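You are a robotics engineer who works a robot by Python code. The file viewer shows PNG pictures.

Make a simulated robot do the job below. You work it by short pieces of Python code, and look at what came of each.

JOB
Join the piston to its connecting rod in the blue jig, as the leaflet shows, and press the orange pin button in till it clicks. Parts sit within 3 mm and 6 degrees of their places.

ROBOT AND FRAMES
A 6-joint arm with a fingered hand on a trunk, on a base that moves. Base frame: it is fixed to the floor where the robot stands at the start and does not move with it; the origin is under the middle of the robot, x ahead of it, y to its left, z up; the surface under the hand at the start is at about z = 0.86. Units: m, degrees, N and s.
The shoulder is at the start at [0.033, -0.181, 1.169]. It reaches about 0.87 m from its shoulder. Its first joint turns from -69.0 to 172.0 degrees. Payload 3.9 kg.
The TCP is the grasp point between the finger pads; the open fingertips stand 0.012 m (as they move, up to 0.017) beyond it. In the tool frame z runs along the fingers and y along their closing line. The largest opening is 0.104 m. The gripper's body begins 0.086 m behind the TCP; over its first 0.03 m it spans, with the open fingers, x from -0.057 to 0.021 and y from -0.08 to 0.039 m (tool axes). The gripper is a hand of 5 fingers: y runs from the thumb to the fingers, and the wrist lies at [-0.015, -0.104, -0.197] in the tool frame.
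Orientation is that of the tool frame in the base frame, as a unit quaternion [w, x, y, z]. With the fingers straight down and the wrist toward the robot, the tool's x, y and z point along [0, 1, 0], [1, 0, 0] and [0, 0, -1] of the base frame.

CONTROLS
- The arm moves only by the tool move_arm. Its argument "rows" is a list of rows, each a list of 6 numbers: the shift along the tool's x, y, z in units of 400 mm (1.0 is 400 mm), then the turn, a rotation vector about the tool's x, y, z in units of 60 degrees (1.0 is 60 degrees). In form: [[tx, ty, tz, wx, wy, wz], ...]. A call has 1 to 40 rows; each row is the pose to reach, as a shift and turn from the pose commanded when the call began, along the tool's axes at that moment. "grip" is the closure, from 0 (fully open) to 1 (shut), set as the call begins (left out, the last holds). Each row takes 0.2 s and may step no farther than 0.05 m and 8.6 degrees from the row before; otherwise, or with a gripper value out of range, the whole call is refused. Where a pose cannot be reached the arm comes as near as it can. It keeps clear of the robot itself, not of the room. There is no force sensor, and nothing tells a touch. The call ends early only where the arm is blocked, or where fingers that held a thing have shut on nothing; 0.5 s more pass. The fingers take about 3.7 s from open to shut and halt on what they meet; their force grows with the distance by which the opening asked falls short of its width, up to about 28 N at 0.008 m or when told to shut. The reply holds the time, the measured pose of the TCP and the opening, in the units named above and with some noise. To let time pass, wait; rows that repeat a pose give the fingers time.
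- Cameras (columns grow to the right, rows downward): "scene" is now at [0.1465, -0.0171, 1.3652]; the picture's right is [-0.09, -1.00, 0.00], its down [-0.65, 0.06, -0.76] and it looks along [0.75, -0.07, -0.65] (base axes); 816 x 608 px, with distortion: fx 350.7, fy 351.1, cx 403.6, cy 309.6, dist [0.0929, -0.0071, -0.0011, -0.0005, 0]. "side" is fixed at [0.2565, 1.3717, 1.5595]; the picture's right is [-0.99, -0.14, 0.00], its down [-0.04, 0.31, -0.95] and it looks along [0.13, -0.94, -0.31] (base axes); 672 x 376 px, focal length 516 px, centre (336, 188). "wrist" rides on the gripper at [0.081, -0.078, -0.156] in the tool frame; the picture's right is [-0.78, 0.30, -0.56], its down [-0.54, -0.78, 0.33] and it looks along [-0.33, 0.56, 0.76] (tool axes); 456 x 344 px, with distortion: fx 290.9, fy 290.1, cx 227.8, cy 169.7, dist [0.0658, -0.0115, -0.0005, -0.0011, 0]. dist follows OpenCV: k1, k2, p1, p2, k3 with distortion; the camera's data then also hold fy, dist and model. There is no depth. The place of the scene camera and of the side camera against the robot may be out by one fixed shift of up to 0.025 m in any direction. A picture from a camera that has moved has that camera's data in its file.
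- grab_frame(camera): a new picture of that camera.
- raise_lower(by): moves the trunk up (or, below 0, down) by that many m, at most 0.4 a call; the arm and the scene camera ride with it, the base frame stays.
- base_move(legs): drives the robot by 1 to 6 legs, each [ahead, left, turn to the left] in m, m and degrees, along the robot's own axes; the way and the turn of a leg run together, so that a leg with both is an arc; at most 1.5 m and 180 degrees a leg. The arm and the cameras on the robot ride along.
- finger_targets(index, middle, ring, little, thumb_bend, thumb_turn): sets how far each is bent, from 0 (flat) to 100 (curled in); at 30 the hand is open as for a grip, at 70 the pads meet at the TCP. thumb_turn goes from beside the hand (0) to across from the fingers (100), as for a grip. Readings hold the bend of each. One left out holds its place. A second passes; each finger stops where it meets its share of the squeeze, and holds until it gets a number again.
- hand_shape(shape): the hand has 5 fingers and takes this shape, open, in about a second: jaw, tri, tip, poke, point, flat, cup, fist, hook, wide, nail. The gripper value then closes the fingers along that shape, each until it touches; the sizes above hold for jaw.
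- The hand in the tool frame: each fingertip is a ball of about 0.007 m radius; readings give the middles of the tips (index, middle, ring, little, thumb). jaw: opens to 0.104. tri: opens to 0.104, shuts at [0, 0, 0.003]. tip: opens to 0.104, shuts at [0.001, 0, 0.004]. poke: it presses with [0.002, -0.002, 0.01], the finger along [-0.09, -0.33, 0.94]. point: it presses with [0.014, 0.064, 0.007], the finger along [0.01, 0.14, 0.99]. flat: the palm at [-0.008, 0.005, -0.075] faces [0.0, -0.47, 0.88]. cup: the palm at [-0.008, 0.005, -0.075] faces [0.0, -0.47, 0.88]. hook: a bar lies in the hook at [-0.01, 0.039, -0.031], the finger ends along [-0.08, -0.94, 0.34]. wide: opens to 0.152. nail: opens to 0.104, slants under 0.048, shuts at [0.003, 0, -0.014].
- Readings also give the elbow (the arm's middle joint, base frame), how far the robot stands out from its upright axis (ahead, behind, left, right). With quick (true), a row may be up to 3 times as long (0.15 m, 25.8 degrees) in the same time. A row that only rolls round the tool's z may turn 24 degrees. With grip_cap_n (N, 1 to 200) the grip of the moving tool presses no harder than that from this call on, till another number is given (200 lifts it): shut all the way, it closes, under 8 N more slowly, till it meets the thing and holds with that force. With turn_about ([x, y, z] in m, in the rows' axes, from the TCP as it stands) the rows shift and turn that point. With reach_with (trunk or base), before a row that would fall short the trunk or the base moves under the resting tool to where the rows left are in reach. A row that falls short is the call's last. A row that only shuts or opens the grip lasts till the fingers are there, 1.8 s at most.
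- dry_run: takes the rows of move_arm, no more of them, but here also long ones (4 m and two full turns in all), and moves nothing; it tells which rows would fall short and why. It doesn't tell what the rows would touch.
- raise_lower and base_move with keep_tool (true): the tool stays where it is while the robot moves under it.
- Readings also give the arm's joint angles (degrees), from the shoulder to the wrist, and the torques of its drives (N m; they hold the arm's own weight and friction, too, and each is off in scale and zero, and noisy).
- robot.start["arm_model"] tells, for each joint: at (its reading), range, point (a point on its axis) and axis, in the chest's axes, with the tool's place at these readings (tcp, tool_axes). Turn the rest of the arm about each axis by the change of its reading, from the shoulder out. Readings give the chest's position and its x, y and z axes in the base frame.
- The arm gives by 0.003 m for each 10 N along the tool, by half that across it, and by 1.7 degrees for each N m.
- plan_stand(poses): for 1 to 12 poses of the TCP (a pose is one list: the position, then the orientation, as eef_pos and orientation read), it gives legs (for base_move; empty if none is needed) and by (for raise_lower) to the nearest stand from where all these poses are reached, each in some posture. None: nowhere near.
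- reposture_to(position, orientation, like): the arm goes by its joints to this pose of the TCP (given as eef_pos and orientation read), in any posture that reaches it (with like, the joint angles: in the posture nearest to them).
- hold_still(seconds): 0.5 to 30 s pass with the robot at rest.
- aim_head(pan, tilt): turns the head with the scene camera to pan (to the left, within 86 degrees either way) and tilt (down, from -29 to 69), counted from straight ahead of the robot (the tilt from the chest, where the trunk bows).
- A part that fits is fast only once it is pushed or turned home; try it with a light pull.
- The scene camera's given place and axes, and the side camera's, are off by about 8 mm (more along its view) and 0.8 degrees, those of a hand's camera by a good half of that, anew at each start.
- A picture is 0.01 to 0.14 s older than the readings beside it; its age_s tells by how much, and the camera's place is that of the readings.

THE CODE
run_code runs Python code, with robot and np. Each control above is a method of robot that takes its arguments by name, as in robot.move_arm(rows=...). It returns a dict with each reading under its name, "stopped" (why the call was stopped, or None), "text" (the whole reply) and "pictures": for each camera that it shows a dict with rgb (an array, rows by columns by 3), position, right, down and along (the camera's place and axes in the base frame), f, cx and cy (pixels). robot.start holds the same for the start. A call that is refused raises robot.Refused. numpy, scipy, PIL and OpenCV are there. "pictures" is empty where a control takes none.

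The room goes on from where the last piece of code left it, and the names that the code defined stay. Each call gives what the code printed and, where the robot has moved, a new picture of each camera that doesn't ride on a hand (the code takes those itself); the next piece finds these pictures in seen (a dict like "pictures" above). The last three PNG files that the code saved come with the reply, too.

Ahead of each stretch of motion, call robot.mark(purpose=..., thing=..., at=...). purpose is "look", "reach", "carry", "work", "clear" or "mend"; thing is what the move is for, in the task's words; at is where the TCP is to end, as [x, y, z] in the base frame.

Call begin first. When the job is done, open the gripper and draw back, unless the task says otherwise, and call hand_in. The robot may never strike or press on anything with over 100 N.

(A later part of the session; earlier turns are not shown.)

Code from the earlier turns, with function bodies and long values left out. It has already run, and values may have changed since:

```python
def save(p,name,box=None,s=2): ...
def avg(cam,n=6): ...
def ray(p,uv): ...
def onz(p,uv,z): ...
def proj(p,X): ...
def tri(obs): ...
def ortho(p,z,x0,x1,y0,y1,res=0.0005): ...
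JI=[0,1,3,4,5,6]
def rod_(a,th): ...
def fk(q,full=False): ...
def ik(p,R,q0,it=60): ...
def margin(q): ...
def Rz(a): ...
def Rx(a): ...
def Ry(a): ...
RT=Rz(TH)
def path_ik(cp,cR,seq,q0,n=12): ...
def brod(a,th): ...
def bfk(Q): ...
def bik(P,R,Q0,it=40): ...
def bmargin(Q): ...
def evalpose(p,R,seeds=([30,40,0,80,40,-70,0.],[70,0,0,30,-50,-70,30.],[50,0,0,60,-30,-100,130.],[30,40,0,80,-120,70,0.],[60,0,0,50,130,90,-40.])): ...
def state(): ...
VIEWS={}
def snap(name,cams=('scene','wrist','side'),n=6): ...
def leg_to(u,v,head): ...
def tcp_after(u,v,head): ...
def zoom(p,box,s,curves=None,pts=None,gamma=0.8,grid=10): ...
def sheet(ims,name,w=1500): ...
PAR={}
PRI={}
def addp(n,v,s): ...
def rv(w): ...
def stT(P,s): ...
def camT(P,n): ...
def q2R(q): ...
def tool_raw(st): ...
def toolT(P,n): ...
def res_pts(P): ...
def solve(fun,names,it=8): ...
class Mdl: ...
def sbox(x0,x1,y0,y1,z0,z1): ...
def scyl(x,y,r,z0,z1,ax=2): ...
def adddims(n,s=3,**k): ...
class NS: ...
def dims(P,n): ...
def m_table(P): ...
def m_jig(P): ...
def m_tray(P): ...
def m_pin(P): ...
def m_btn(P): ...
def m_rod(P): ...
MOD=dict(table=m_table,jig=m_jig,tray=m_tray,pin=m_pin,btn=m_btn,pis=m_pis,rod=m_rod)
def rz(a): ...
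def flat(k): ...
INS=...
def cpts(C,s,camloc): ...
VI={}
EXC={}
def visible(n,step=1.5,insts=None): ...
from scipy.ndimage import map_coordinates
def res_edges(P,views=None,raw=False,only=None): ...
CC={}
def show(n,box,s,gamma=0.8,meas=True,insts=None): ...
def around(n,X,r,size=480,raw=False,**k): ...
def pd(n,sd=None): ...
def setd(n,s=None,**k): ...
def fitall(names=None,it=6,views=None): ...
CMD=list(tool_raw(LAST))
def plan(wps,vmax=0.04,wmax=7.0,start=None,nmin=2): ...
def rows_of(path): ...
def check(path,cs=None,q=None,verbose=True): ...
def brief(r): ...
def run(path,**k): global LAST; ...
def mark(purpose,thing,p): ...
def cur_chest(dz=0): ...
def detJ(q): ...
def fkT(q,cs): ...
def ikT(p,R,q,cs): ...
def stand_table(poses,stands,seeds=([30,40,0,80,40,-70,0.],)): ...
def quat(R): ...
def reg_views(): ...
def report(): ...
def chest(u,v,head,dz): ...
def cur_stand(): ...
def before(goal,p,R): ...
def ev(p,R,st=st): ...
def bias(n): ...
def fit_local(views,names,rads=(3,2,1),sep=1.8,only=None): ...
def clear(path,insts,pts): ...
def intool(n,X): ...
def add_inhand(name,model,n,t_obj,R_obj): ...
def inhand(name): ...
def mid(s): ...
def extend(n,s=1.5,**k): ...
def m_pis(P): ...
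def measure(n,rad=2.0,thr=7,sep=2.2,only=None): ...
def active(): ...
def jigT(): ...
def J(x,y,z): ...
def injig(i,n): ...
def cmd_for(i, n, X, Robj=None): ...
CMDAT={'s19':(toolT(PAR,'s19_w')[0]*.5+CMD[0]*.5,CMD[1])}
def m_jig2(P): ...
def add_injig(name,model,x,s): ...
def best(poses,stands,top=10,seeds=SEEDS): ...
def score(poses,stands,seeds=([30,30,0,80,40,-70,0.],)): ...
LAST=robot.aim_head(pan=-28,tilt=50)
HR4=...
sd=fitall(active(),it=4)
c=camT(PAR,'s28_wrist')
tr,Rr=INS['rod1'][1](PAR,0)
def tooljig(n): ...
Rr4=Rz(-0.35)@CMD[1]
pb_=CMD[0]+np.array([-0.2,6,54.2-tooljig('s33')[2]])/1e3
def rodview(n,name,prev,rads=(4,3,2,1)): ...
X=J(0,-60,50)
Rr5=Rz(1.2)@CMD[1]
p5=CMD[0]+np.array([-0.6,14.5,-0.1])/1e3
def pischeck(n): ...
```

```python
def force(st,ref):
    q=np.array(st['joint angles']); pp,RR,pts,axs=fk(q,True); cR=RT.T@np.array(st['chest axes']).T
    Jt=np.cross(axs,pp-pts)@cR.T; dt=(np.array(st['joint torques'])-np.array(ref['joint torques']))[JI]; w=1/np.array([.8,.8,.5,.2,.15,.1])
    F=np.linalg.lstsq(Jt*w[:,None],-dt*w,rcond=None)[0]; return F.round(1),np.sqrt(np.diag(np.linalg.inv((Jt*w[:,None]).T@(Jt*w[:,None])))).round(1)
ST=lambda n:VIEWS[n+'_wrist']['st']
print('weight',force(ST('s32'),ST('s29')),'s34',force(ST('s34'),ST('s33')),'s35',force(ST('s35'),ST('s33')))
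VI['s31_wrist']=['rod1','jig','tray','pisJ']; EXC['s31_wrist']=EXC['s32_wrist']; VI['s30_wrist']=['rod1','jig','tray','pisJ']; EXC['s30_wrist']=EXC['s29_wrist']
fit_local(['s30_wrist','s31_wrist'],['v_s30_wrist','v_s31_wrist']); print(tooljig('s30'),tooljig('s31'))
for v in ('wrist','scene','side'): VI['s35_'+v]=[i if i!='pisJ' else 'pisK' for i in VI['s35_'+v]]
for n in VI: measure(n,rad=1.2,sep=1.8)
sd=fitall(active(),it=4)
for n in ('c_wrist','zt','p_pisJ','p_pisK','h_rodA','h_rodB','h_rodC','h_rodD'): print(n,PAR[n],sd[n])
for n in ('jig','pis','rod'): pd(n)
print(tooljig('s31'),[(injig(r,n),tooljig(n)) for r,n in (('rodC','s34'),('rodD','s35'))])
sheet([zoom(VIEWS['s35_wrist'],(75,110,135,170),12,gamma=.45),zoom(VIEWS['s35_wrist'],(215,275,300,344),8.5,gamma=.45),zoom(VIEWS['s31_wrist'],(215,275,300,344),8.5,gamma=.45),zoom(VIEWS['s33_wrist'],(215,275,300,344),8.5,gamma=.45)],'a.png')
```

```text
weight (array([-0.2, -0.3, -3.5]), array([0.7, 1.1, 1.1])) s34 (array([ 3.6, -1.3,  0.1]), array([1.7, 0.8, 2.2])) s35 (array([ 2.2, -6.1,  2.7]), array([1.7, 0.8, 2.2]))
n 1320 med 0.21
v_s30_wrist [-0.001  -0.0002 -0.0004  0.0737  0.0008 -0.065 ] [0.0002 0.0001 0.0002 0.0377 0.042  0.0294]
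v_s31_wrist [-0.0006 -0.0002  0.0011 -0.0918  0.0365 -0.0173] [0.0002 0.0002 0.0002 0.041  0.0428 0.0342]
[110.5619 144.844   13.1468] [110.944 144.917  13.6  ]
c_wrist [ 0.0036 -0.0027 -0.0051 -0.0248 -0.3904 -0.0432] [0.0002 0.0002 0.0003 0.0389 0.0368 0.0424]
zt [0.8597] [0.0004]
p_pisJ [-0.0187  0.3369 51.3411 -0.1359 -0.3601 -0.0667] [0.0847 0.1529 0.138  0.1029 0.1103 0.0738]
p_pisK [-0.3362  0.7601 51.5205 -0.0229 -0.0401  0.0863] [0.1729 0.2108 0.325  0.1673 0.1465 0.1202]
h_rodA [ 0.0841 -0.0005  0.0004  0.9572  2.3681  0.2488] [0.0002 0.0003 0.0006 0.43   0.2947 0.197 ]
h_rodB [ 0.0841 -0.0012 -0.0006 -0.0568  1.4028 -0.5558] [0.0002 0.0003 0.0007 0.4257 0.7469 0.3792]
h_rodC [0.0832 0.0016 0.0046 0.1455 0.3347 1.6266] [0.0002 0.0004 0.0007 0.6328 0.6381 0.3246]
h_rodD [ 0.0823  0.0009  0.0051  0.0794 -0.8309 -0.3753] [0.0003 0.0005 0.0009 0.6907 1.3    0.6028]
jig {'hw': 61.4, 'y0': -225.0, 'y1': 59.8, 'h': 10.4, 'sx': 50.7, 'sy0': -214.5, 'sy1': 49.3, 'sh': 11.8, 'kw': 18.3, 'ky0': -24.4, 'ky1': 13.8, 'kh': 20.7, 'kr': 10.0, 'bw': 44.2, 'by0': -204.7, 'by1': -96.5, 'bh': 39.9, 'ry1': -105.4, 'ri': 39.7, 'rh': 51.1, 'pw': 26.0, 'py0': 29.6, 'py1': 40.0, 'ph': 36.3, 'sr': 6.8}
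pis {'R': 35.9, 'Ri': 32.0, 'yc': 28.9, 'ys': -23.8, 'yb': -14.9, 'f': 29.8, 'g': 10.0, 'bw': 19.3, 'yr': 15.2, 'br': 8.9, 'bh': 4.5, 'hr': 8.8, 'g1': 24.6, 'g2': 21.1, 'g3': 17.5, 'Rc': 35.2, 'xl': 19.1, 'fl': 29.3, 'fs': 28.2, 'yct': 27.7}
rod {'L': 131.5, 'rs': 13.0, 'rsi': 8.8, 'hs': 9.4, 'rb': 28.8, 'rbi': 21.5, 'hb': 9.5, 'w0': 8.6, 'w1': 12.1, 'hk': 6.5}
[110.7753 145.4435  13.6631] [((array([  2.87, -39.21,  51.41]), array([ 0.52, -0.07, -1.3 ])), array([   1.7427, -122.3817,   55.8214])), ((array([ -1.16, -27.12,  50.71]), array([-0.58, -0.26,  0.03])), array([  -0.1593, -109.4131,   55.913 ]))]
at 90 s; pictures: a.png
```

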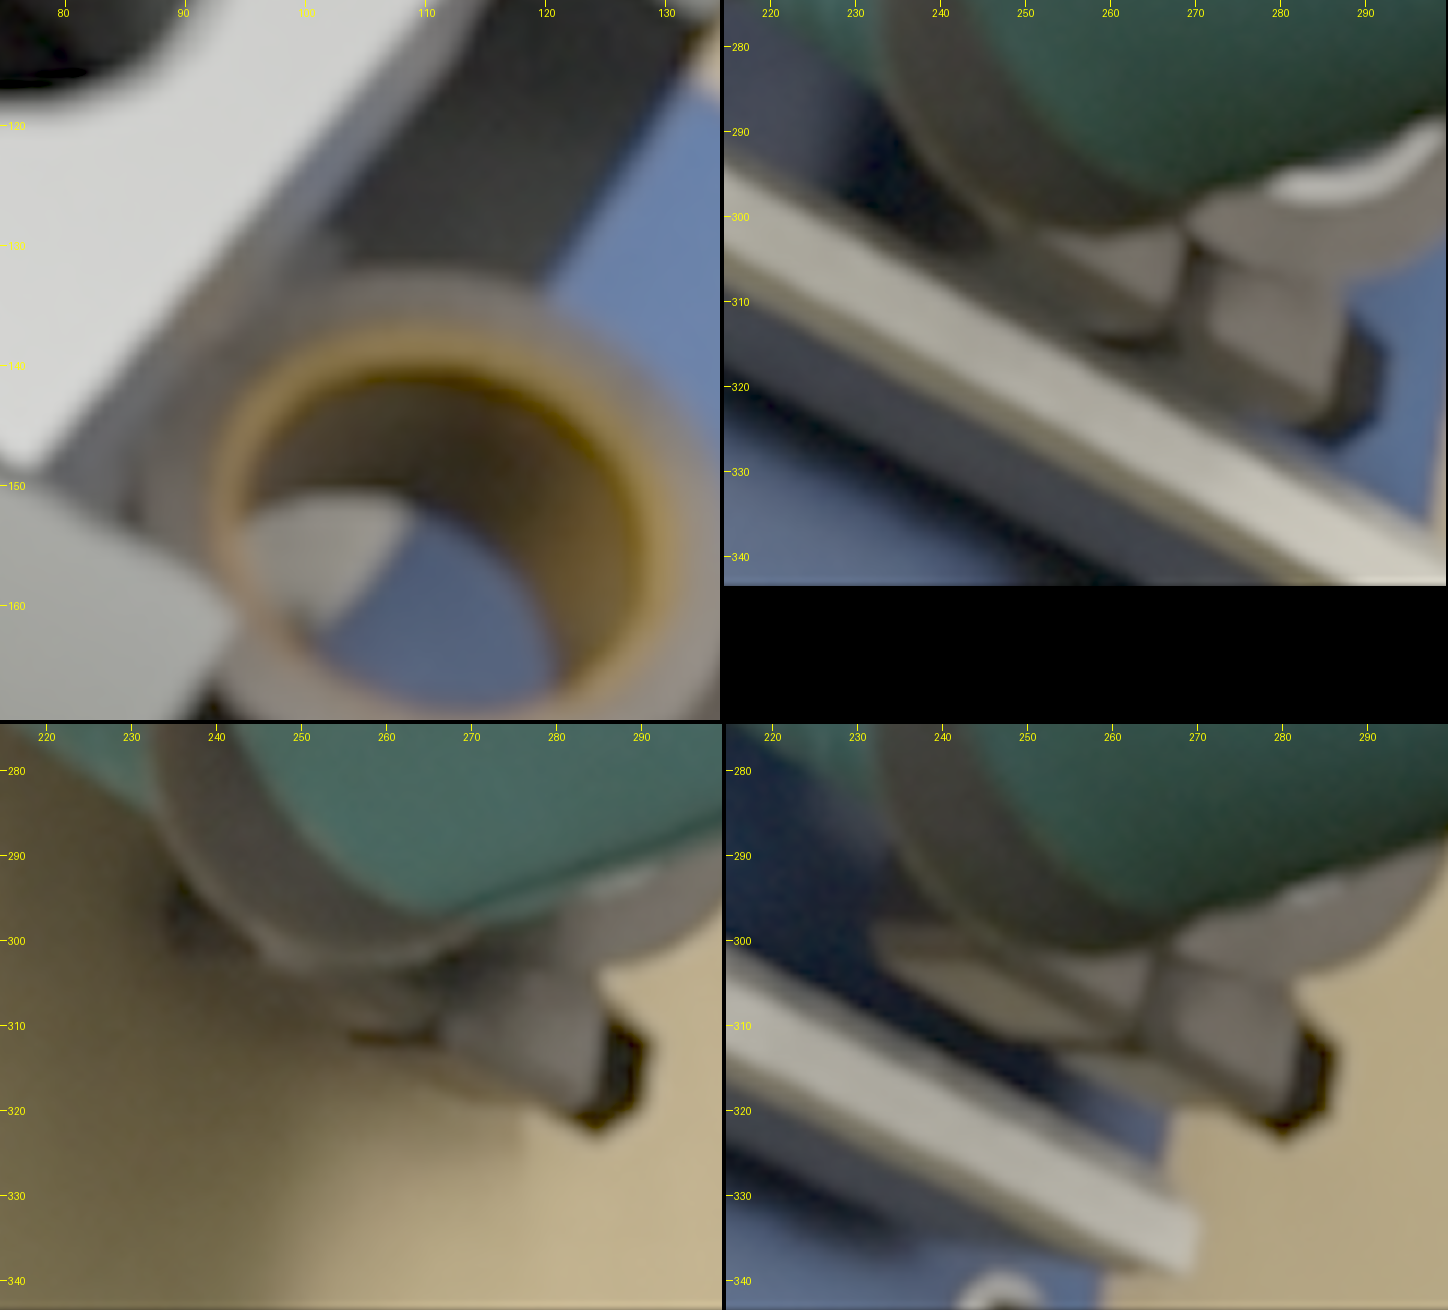

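```python
def dark_centroid(n,guess):
    a=VIEWS[n+'_wrist']['flt'].mean(2); out=[]
    # right edge and bottom tip of the bolt head by strongest gradient
    x0,y0=guess; xs=np.arange(x0-3,x0+3,.1); pr=np.mean([map_coordinates(a,[np.full(len(xs),y0+dy),xs-0.12*dy],order=3) for dy in (-1.5,0,1.5)],0); return xs[np.gradient(pr).argmax()]
sheet([zoom(VIEWS[n+'_wrist'],(260,285,305,335),10,gamma=.5,grid=5) for n in ('s30','s31','s32','s33','s34','s35')],'a.png')
HR5=[(210,190),(225,160),(250,130),(300,116),(340,116),(400,160),(456,195),(456,344),(340,344),(322,276),(300,289),(276,298),(272,303),(262,305),(230,295),(198,262),(202,236),(242,236),(252,215),(235,207),(222,203)]
_mr=m_rod
def m_rod2(P):
    d=dims(P,'rod'); m=Mdl(); m.cyl(0,0,d.rs,-d.hs,d.hs); m.circ((0,0,d.hs),2,d.rsi); m.cyl(0,-d.L,d.rb,-d.hb,d.hb); m.circ((0,-d.L,d.hb),2,d.rbi)
    for g in (1,-1):
        for h in (1,-1): m.line((g*d.w0,-18,h*d.hk),(g*d.w1,-88,h*d.hk))
    m.solids.append(lambda X:np.maximum(sbox(-50,50,-110,-10,-d.hk,d.hk)(X),abs(X[:,0])-(d.w0+(d.w1-d.w0)*(-18-X[:,1])/70)))
    m.solids+=[sbox(-35.5,-24,-d.L-22,-d.L+17,-8.5,8.5),sbox(24,35.5,-d.L-22,-d.L+17,-8.5,8.5),sbox(-16,16,-d.L+24,-d.L+40,-d.hk,d.hk)]
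    m.holes+=[scyl(0,0,d.rsi,-30,30),scyl(0,-d.L,d.rbi,-30,30)]; return m
MOD['rod']=m_rod2; CC.clear()
for n in ('s31','s32'): EXC[n+'_wrist']=[HR5,EXC['s29_wrist'][1]]
for n in ('s33','s34','s35'): EXC[n+'_wrist']=[HR5,[(385,160),(456,150),(456,220)]]
for r,n in (('rodA','s32'),('rodB','s33'),('rodC','s34'),('rodD','s35')):
    fit_local([n+'_wrist',n+'_scene',n+'_side'],['h_'+r],rads=(3,2,1.2)); print(injig(r,n))
measure('s31_wrist',rad=2)
sheet([show(n+'_wrist',(190,200,320,335),3.7,gamma=.5) for n in ('s31','s32','s33','s34','s35')],'b.png')
```

```text
n 1351 med 0.13
h_rodA [ 0.0841 -0.0005  0.0004  0.96    2.4154  0.2432] [0.0001 0.0002 0.0004 0.3715 0.1756 0.1072]
(array([194.2 , 156.14,  25.84]), array([  2.74,  -0.99, -83.69]))
n 1818 med 0.12
h_rodB [ 0.084  -0.0012 -0.0006 -0.0292  0.733  -0.2337] [0.0001 0.0003 0.0005 0.3994 0.226  0.1285]
(array([  0.06, -42.83,  73.06]), array([3.47, 0.48, 0.28]))
n 1739 med 0.11
h_rodC [ 0.083   0.0016  0.0046  0.2753 -0.4285  1.9968] [0.0001 0.0003 0.0006 0.5523 0.2552 0.1397]
(array([  2.86, -39.33,  51.4 ]), array([-0.24,  0.06, -1.67]))
n 1569 med 0.1
h_rodD [ 0.0823  0.0009  0.0051  0.1685 -1.0777 -0.2497] [0.0001 0.0004 0.0007 0.6045 0.3114 0.1661]
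(array([ -1.16, -27.15,  50.7 ]), array([-0.82, -0.18, -0.1 ]))
at 90 s; pictures: a.png, b.png
```

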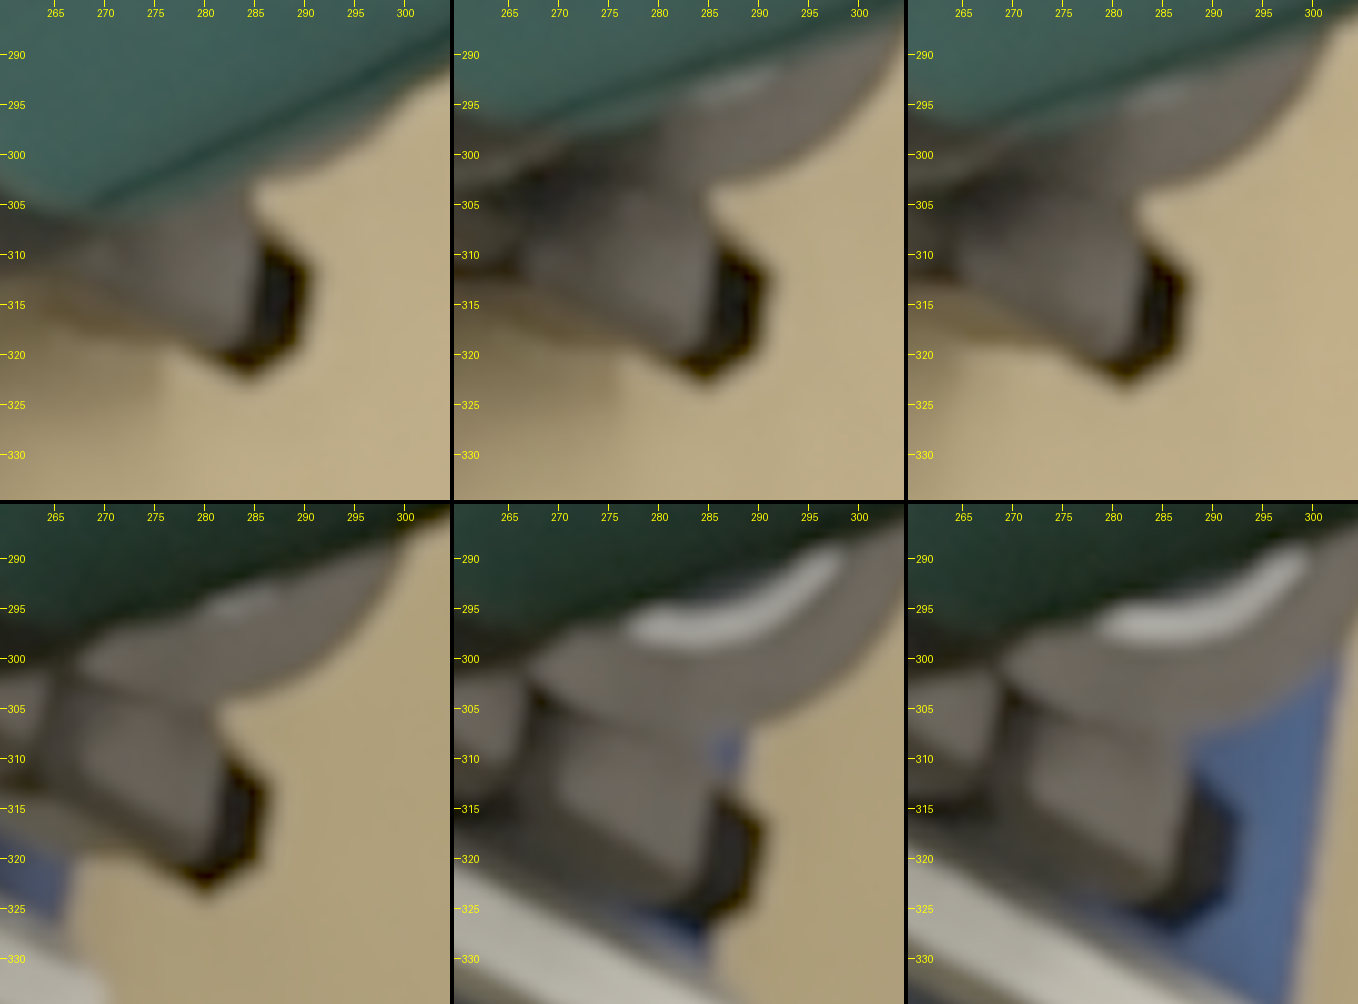

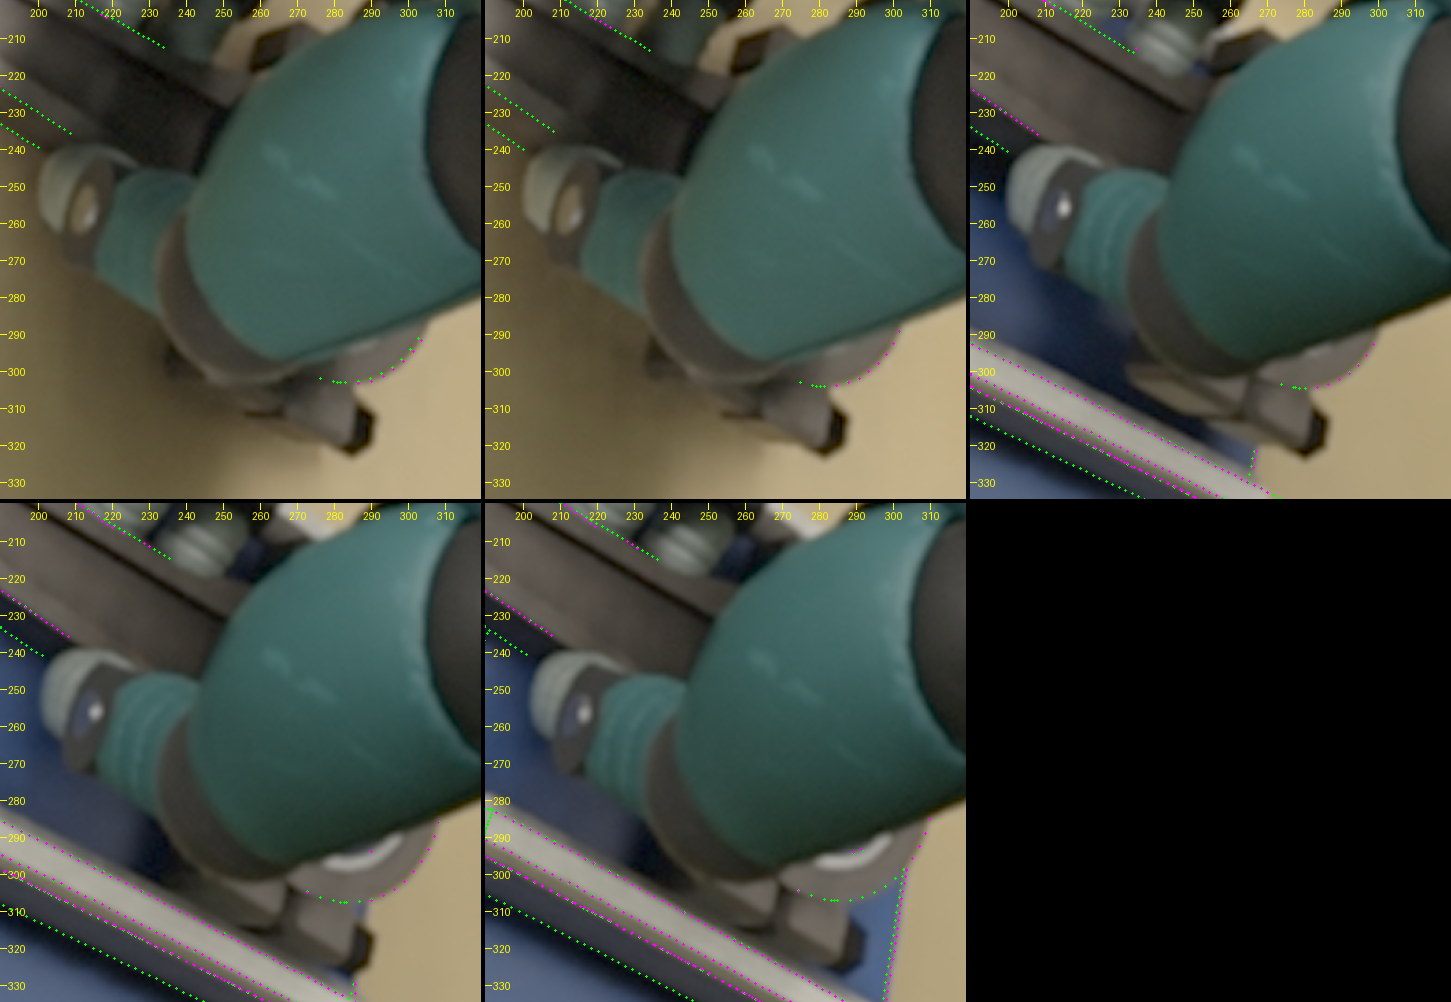

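```python
mark('mend','connecting rod',CMD[0]+[0.0006,-0.0042,0.0008])
run([(CMD[0]+np.array([0.3,-2.5,0.3])/1e3,CMD[1]),(CMD[0]+np.array([0.6,-4.2,0.8])/1e3,Rx(0.2)@CMD[1])])
def rodview(n,name,prev,rads=(3,2,1.2),pis='pisK'):
    snap(n); reg_views(); CMDAT[n]=tuple(CMD)
    add_inhand(name,'rod',n,*INS[prev][1](PAR,n+'_w'))
    for c in ('wrist','scene','side'): VI[n+'_'+c]=[name,'jig','tray',pis,'pin0','table']; EXC[n+'_'+c]=EXC['s33_'+c]
    EXC[n+'_scene']=[np.array(EXC['s33_scene'][0])+proj(camT(PAR,n+'_scene'),CMD[0])[0]-proj(camT(PAR,'s33_scene'),CMDAT['s33'][0])[0],EXC['s24_scene'][1]]
    EXC[n+'_side']=[np.array(EXC['s33_side'][0])+proj(camT(PAR,n+'_side'),CMD[0])[0]-proj(camT(PAR,'s33_side'),CMDAT['s33'][0])[0]]+EXC['s33_side'][1:]
    fit_local([n+'_wrist',n+'_scene',n+'_side'],['h_'+name,'v_%s_wrist'%n,'v_%s_scene'%n],rads=rads); print('rod',injig(name,n),'tcp',tooljig(n),'force',force(ST(n),ST('s33'))[0])
rodview('s36','rodE','rodD')
sheet([show('s36_wrist',(20,40,320,335),3,gamma=.5)],'a.png')
```

```text
t 91.0 stopped None tcp [ 0.409  -0.0616  0.9152] err mm [-0.6  0.6 -0.9] deg [-0.01 -0.12  0.19] gap 0.0169 bend [64.0, 65.0, 100.0, 100.0, 62.0, 100.0] 
 q [-13.5, 59.1, 0.0, 98.5, 49.9, -44.3, 12.7] tq [8.02, 14.92, 0.24, 4.31, -0.97, 0.97, 0.14]
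n 1580 med 0.11
h_rodE [ 0.0825  0.0008  0.0048 -0.11    0.2494 -0.0313] [0.0001 0.0003 0.0007 0.5541 0.2817 0.1532]
v_s36_wrist [-0.001   0.0002 -0.0006 -0.0662 -0.0154 -0.118 ] [0.0001 0.0001 0.0001 0.036  0.0364 0.0284]
v_s36_scene [-0.0001  0.0001  0.0001  0.0097  0.0243  0.0206] [0.0005 0.0005 0.0003 0.0322 0.0344 0.032 ]
rod (array([ -0.11, -27.39,  51.38]), array([-0.35, -0.27, -0.06])) tcp [   1.0204 -109.8613   56.0179] force [-0.9 -0.7  2.7]
at 91 s; pictures: scene, side, a.png
```

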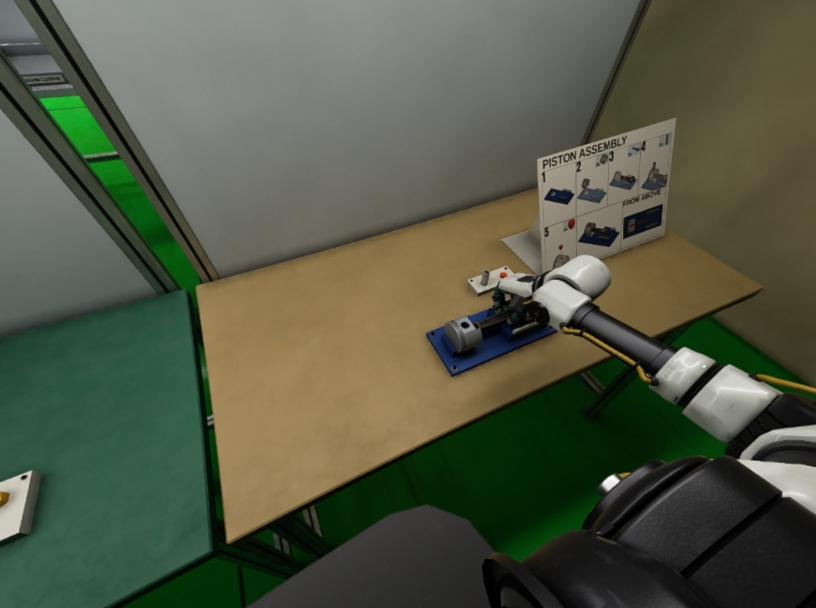

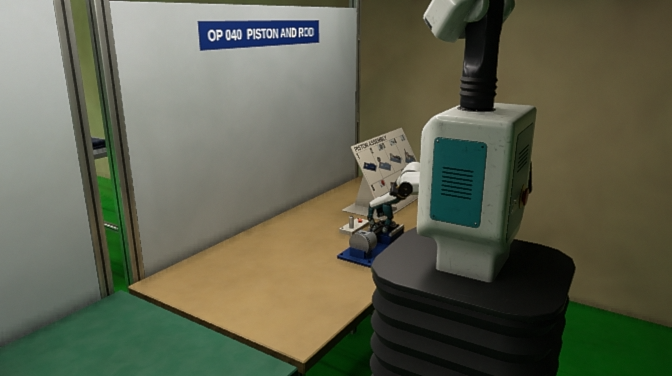

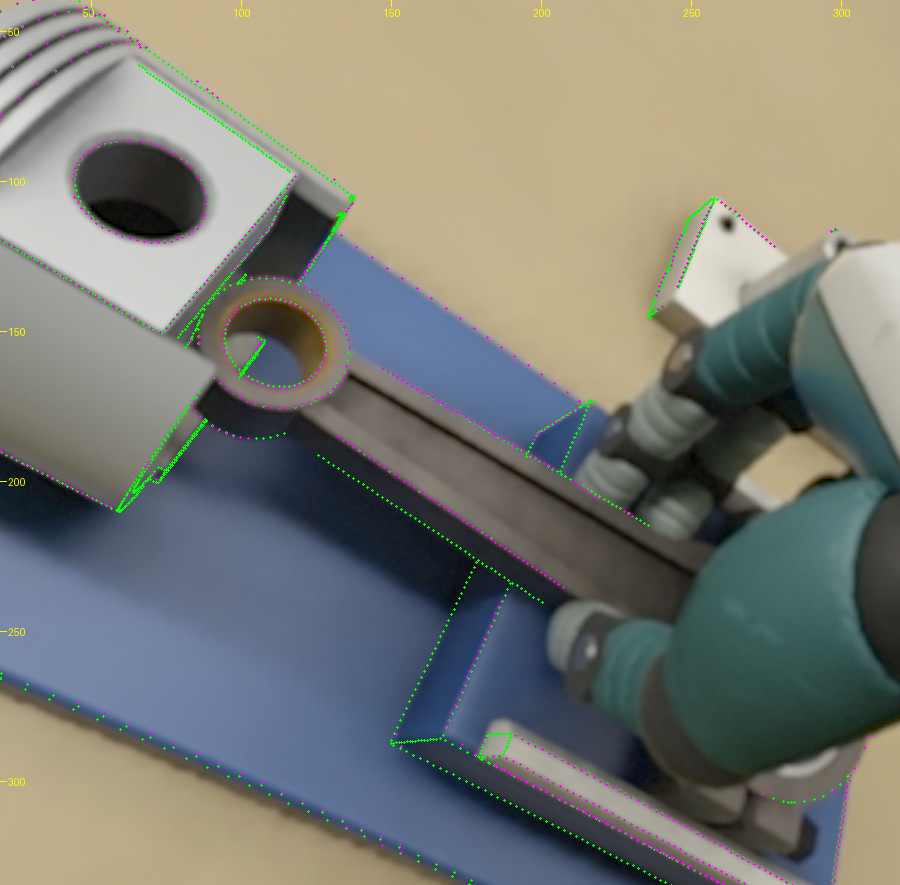

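```python
mark('carry','connecting rod',CMD[0]+[0,0.029,0.0003])
run([(CMD[0]+np.array([0,y,0.3])/1e3,CMD[1]) for y in (1,2.2,3.5,5,6.5)])
rodview('s37','rodF','rodE')
sheet([show('s37_wrist',(20,40,320,335),3,gamma=.5)],'a.png')
```

```text
t 92.4 stopped None tcp [ 0.4098 -0.058   0.9158] err mm [ 0.3 -2.3 -0.6] deg [-0.16 -0.16  0.19] gap 0.0169 bend [64.0, 65.0, 100.0, 100.0, 62.0, 100.0] 
 q [-13.4, 58.3, 0.0, 99.4, 48.5, -45.1, 13.5] tq [7.12, 14.63, 0.28, 5.41, -0.94, 0.98, 0.23]
n 1551 med 0.12
h_rodF [ 0.0824  0.0009  0.005  -0.3425 -0.0051 -0.0475] [0.0002 0.0009 0.0015 1.1168 0.6913 0.3261]
v_s37_wrist [-0.     -0.0004 -0.001  -0.0523 -0.0693 -0.0407] [0.0001 0.0001 0.0001 0.0314 0.0336 0.0251]
v_s37_scene [-0.0001  0.      0.0002  0.0107  0.0215  0.0252] [0.0005 0.0005 0.0003 0.0323 0.0345 0.0323]
rod (array([  0.24, -21.6 ,  51.07]), array([-0.38, -0.65, -0.02])) tcp [   1.2623 -103.9621   55.9791] force [ 0.9 -2.3  0.7]
at 92 s; pictures: scene, side, a.png
```

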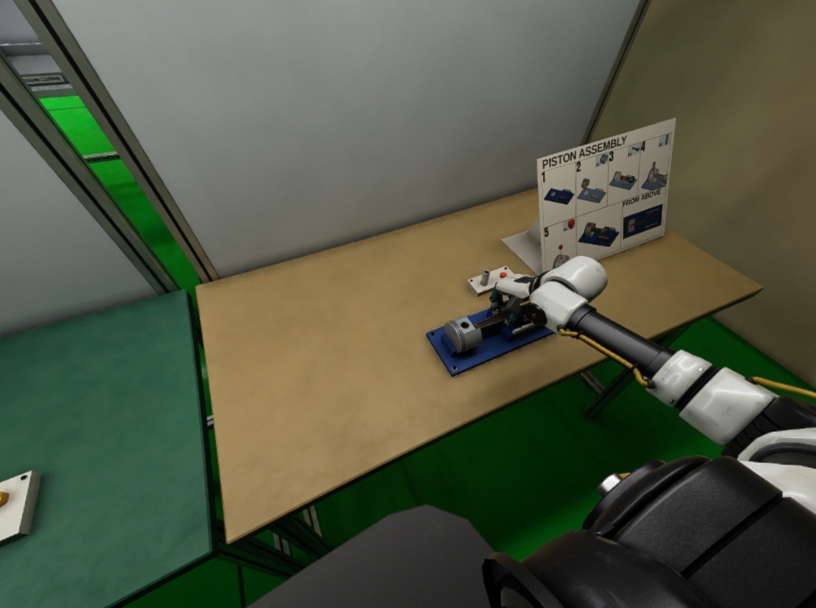

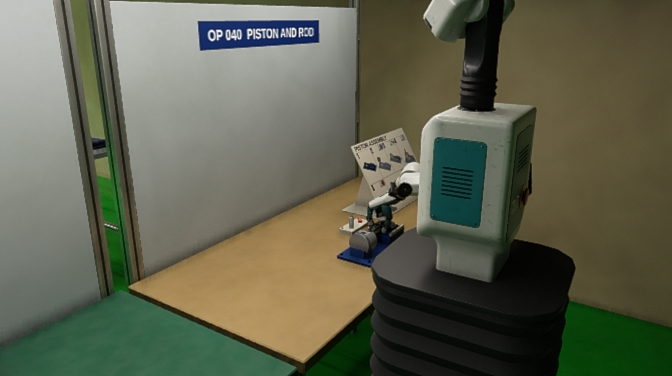

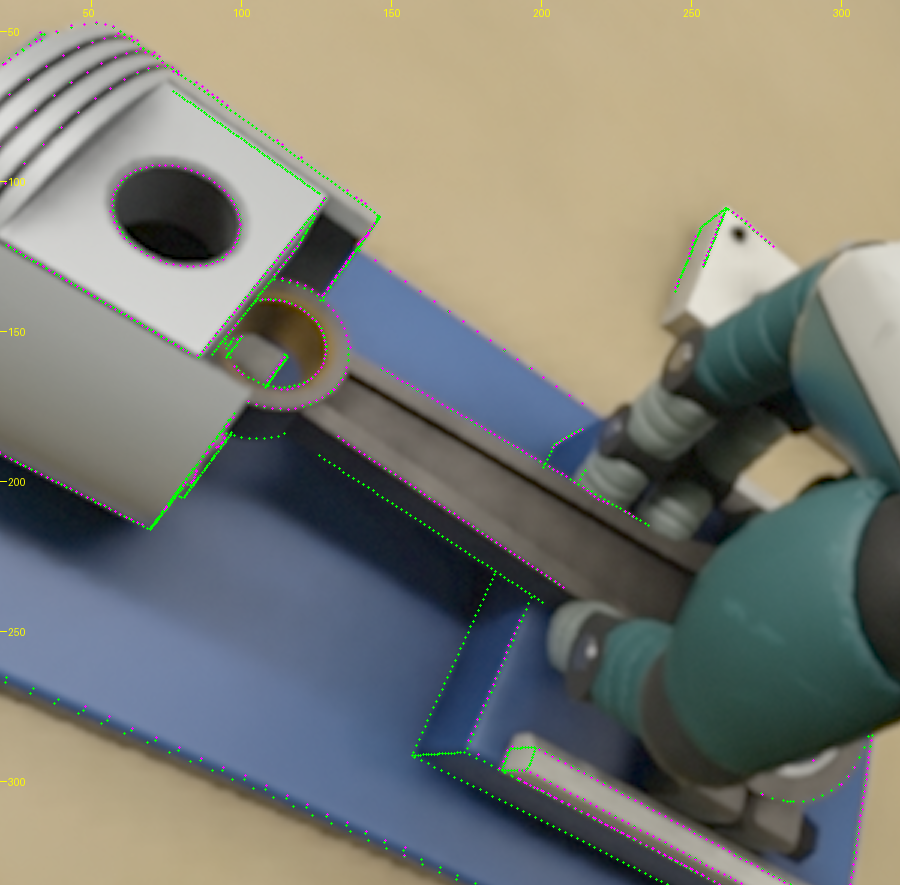

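```python
pe_=CMD[0]+np.array([-0.5,22.2,0])/1e3
mark('carry','connecting rod',pe_); run(plan([(pe_,CMD[1])],vmax=0.005))
def rodview2(n,name,prev,pis):
    snap(n); reg_views(); CMDAT[n]=tuple(CMD)
    add_inhand(name,'rod',n,*INS[prev][1](PAR,n+'_w')); PRI['h_'+name][1][:]=[.001,.001,.0003,.3,.3,1]
    for c in ('wrist','scene','side'): VI[n+'_'+c]=[name,'jig','tray',pis,'pin0','table']; EXC[n+'_'+c]=EXC['s33_'+c]
    EXC[n+'_scene']=[np.array(EXC['s33_scene'][0])+proj(camT(PAR,n+'_scene'),CMD[0])[0]-proj(camT(PAR,'s33_scene'),CMDAT['s33'][0])[0],EXC['s24_scene'][1]]
    EXC[n+'_side']=[np.array(EXC['s33_side'][0])+proj(camT(PAR,n+'_side'),CMD[0])[0]-proj(camT(PAR,'s33_side'),CMDAT['s33'][0])[0]]+EXC['s33_side'][1:]
    fit_local([n+'_wrist',n+'_scene',n+'_side'],['h_'+name,'v_%s_wrist'%n,'v_%s_scene'%n,'p_'+pis],rads=(3,2,1.2)); print('rod',injig(name,n),'tcp',tooljig(n),'force',force(ST(n),ST('s33'))[0])
add_injig('pisL','pis',PAR['p_pisK'],[.7,.7,.3,.5,.5,1])
rodview2('s38','rodG','rodE','pisL')
sheet([show('s38_wrist',(20,40,320,335),2.6,gamma=.5),zoom(VIEWS['s38_wrist'],(90,115,160,185),10,gamma=.35),zoom(VIEWS['s37_wrist'],(260,285,305,335),10,gamma=.5,grid=5),zoom(VIEWS['s38_wrist'],(260,285,305,335),10,gamma=.5,grid=5)],'a.png')
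```

```text
t 94.9 stopped None tcp [ 0.4084 -0.0346  0.9154] err mm [-0.7 -1.1 -1. ] deg [-0.07 -0.22  0.19] gap 0.0169 bend [65.0, 64.0, 100.0, 100.0, 62.0, 100.0] 
 q [-13.3, 55.9, 0.0, 102.3, 44.4, -47.4, 16.0] tq [7.56, 13.52, 0.42, 5.11, -0.97, 0.8, 0.14]
n 1349 med 0.11
h_rodG [ 0.0824 -0.0007  0.0049  0.0255  0.0183 -0.9694] [0.0007 0.0003 0.0003 0.2924 0.253  0.2902]
v_s38_wrist [ 0.0003  0.0005  0.0001  0.0356  0.0071 -0.049 ] [0.0002 0.0002 0.0001 0.0496 0.0447 0.0406]
v_s38_scene [-0.0001 -0.0001  0.0001  0.0096  0.0216  0.0199] [0.0005 0.0005 0.0003 0.0325 0.0346 0.0334]
p_pisL [-0.3332  0.4607 51.3132  0.2297 -0.2219  0.3198] [0.1186 0.1194 0.164  0.1479 0.1114 0.0906]
rod (array([-2.02, -0.9 , 50.89]), array([-0.3 , -0.4 ,  0.98])) tcp [  0.6909 -83.2442  55.58  ] force [ 1.  -2.   1.6]
at 95 s; pictures: scene, side, a.png
```

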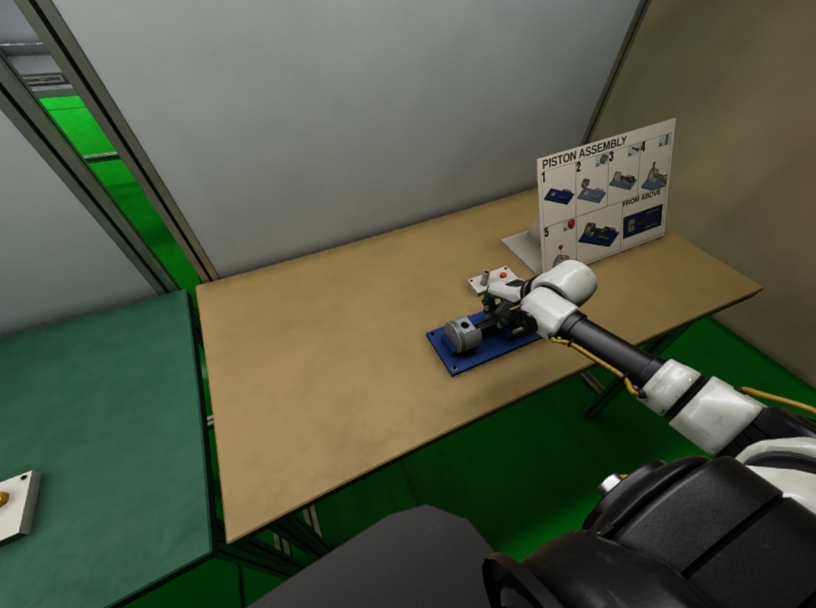

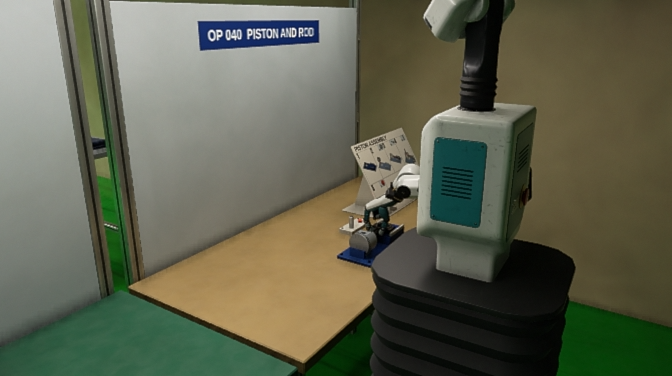

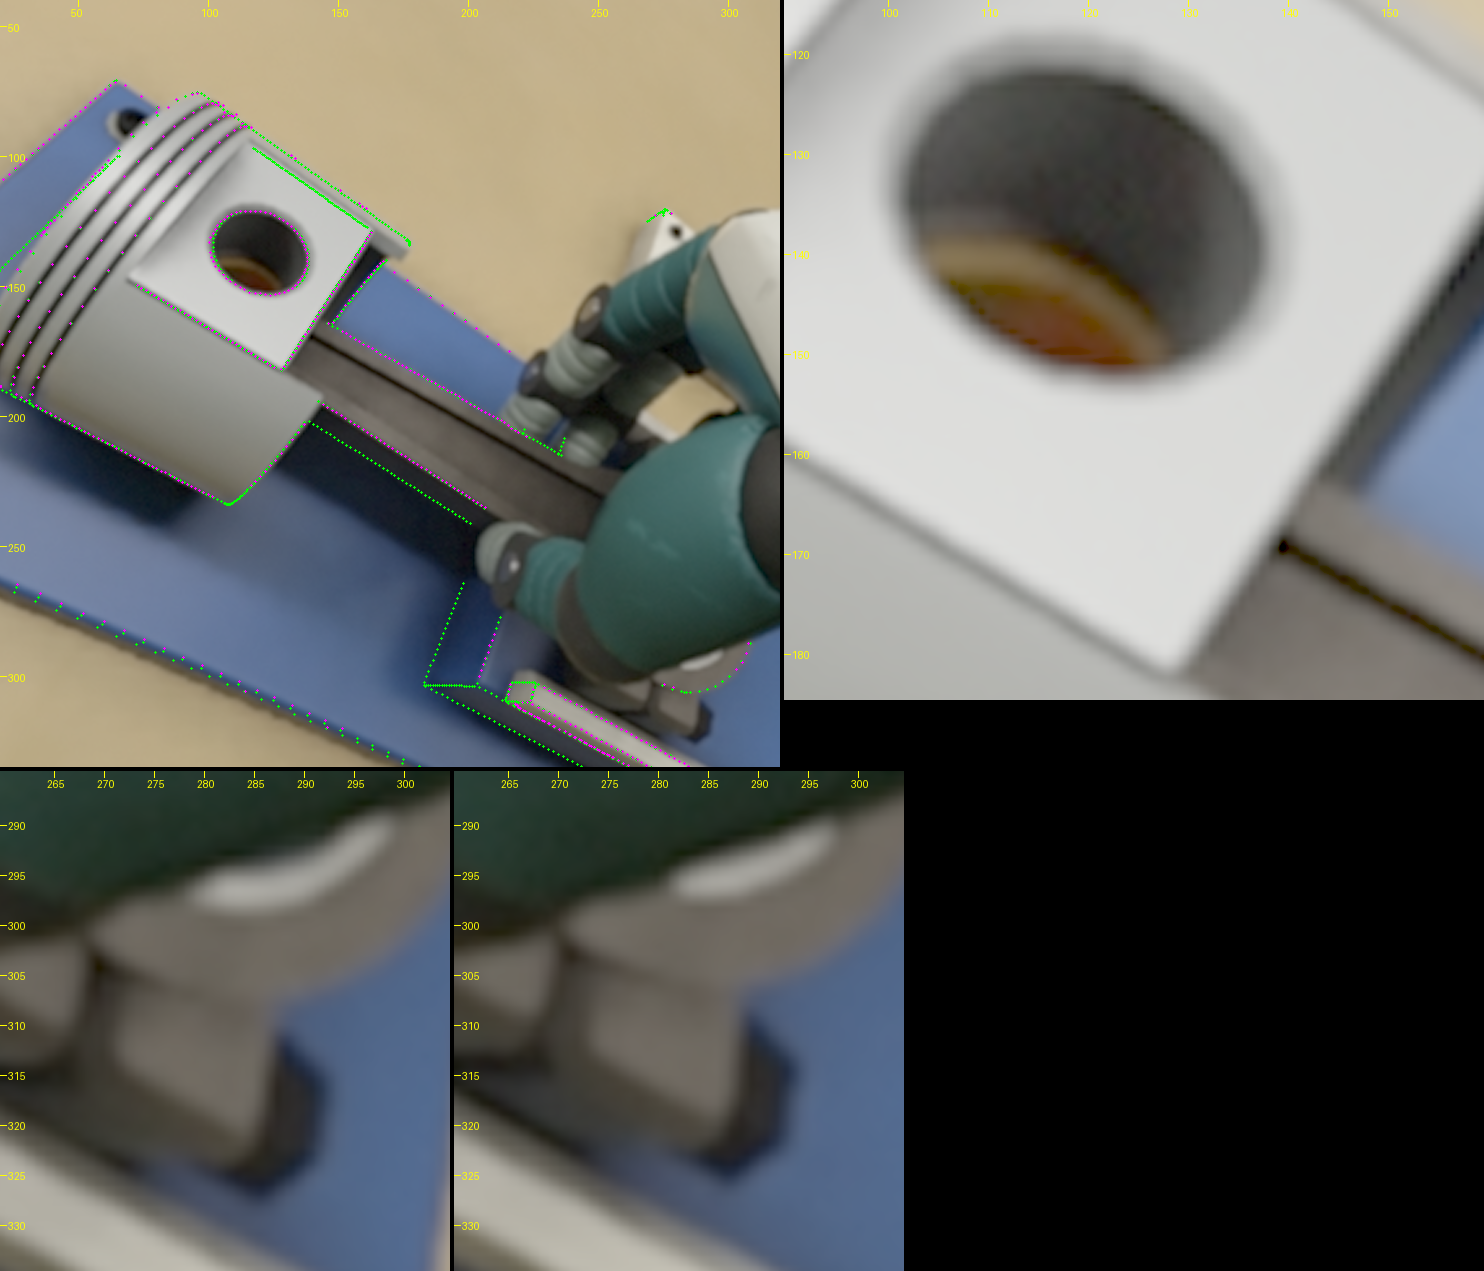

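```python
_mp=m_pis
def m_pis2(P):
    m=_mp(P); d=dims(P,'pis'); m.holes.append(scyl(0,0,d.hr,-26,40)); return m
MOD['pis']=m_pis2; CC.clear()
vs=['s38_wrist','s38_scene','s38_side']
fit_local(vs,['h_rodG','v_s38_wrist','p_pisL'],rads=(2,1.2)); print(injig('rodG','s38'))
def circ_px(n,i,r,z):
    t,R=INS[i][1](PAR,n); a=np.linspace(0,2*np.pi,90); return proj(camT(PAR,n),t+np.c_[r*np.cos(a),r*np.sin(a),np.full(90,z)]@R.T/1e3)
def eye_img(n,rod,pis,box=(90,115,145,170)):
    v=n+'_wrist'; return zoom(VIEWS[v],box,13,pts=[(circ_px(v,rod,8.8,9.4),(0,255,0)),(circ_px(v,rod,10.3,9.4),(0,255,255)),(circ_px(v,pis,8.8,10),(255,0,0))],gamma=.35)
sheet([eye_img('s36','rodE','pisK',(85,125,140,180)),eye_img('s38','rodG','pisL')],'a.png')
```

```text
n 1347 med 0.11
h_rodG [ 0.0822 -0.0007  0.0049  0.0205  0.0119 -1.0098] [0.0005 0.0003 0.0003 0.2917 0.2511 0.2642]
v_s38_wrist [ 0.0003  0.0005  0.0001  0.0323  0.0072 -0.0473] [0.0002 0.0002 0.0001 0.0486 0.0438 0.0401]
p_pisL [-0.3294  0.4746 51.3116  0.2462 -0.2145  0.3168] [0.1164 0.1159 0.1607 0.1472 0.1119 0.0901]
(array([-2.05, -1.12, 50.88]), array([-0.3 , -0.41,  1.02]))
at 95 s; pictures: a.png
```

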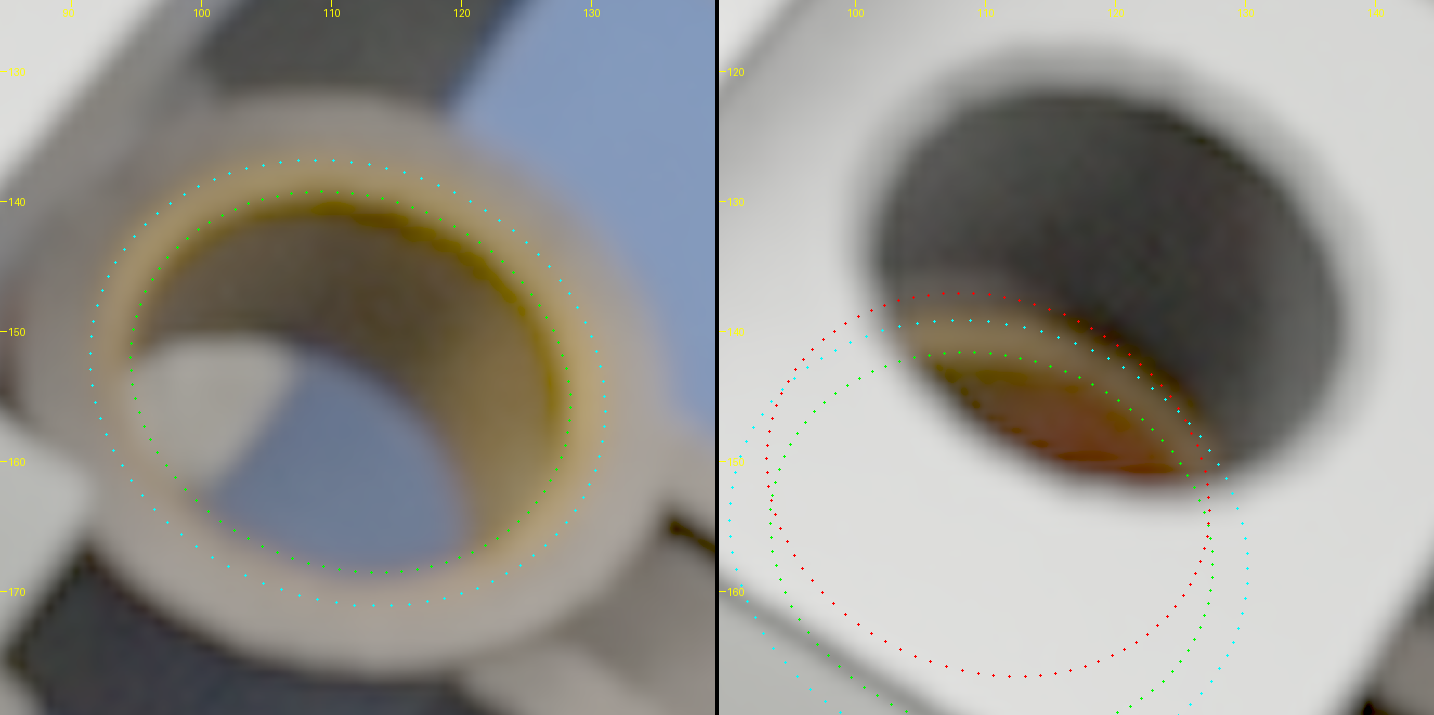

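```python
pe_=CMD[0]+np.array([0.5,1.55,0])/1e3
mark('carry','connecting rod',pe_); run([((CMD[0]+pe_)/2,Rz(-0.6)@CMD[1]),(pe_,Rz(-0.95)@CMD[1])])
add_injig('pisM','pis',PAR['p_pisL'],[.5,.5,.2,.3,.3,.7])
rodview2('s39','rodH','rodG','pisM')
sheet([eye_img('s39','rodH','pisM'),show('s39_wrist',(20,40,320,335),2.5,gamma=.5)],'a.png')
```

```text
t 95.6 stopped None tcp [ 0.4097 -0.0337  0.9158] err mm [ 0.2 -1.8 -0.6] deg [ 0.09 -0.18  0.38] gap 0.0169 bend [65.0, 64.0, 100.0, 100.0, 62.0, 100.0] 
 q [-12.7, 55.1, 0.0, 102.4, 43.4, -48.5, 16.8] tq [7.3, 13.33, 0.48, 6.37, -1.17, 1.11, 0.17]
n 1320 med 0.1
h_rodH [ 0.0818 -0.0004  0.0049  0.0499  0.0328  0.1162] [0.0007 0.0003 0.0003 0.292  0.2567 0.2695]
v_s39_wrist [ 0.0001 -0.0005 -0.0003  0.1138 -0.0275 -0.0384] [0.0002 0.0002 0.0001 0.0492 0.0438 0.0391]
v_s39_scene [-0.0001 -0.      0.0001  0.0105  0.0243  0.0217] [0.0005 0.0005 0.0003 0.0326 0.0348 0.0337]
p_pisM [-0.3221  0.5667 51.2806  0.2014 -0.1873  0.3003] [0.1114 0.1142 0.1419 0.1431 0.1113 0.0905]
rod (array([ 0.89,  0.59, 51.43]), array([-0.13, -0.18,  0.11])) tcp [  2.1978 -81.2699  55.9275] force [ 1.3 -2.9 -0.8]
at 96 s; pictures: scene, side, a.png
```

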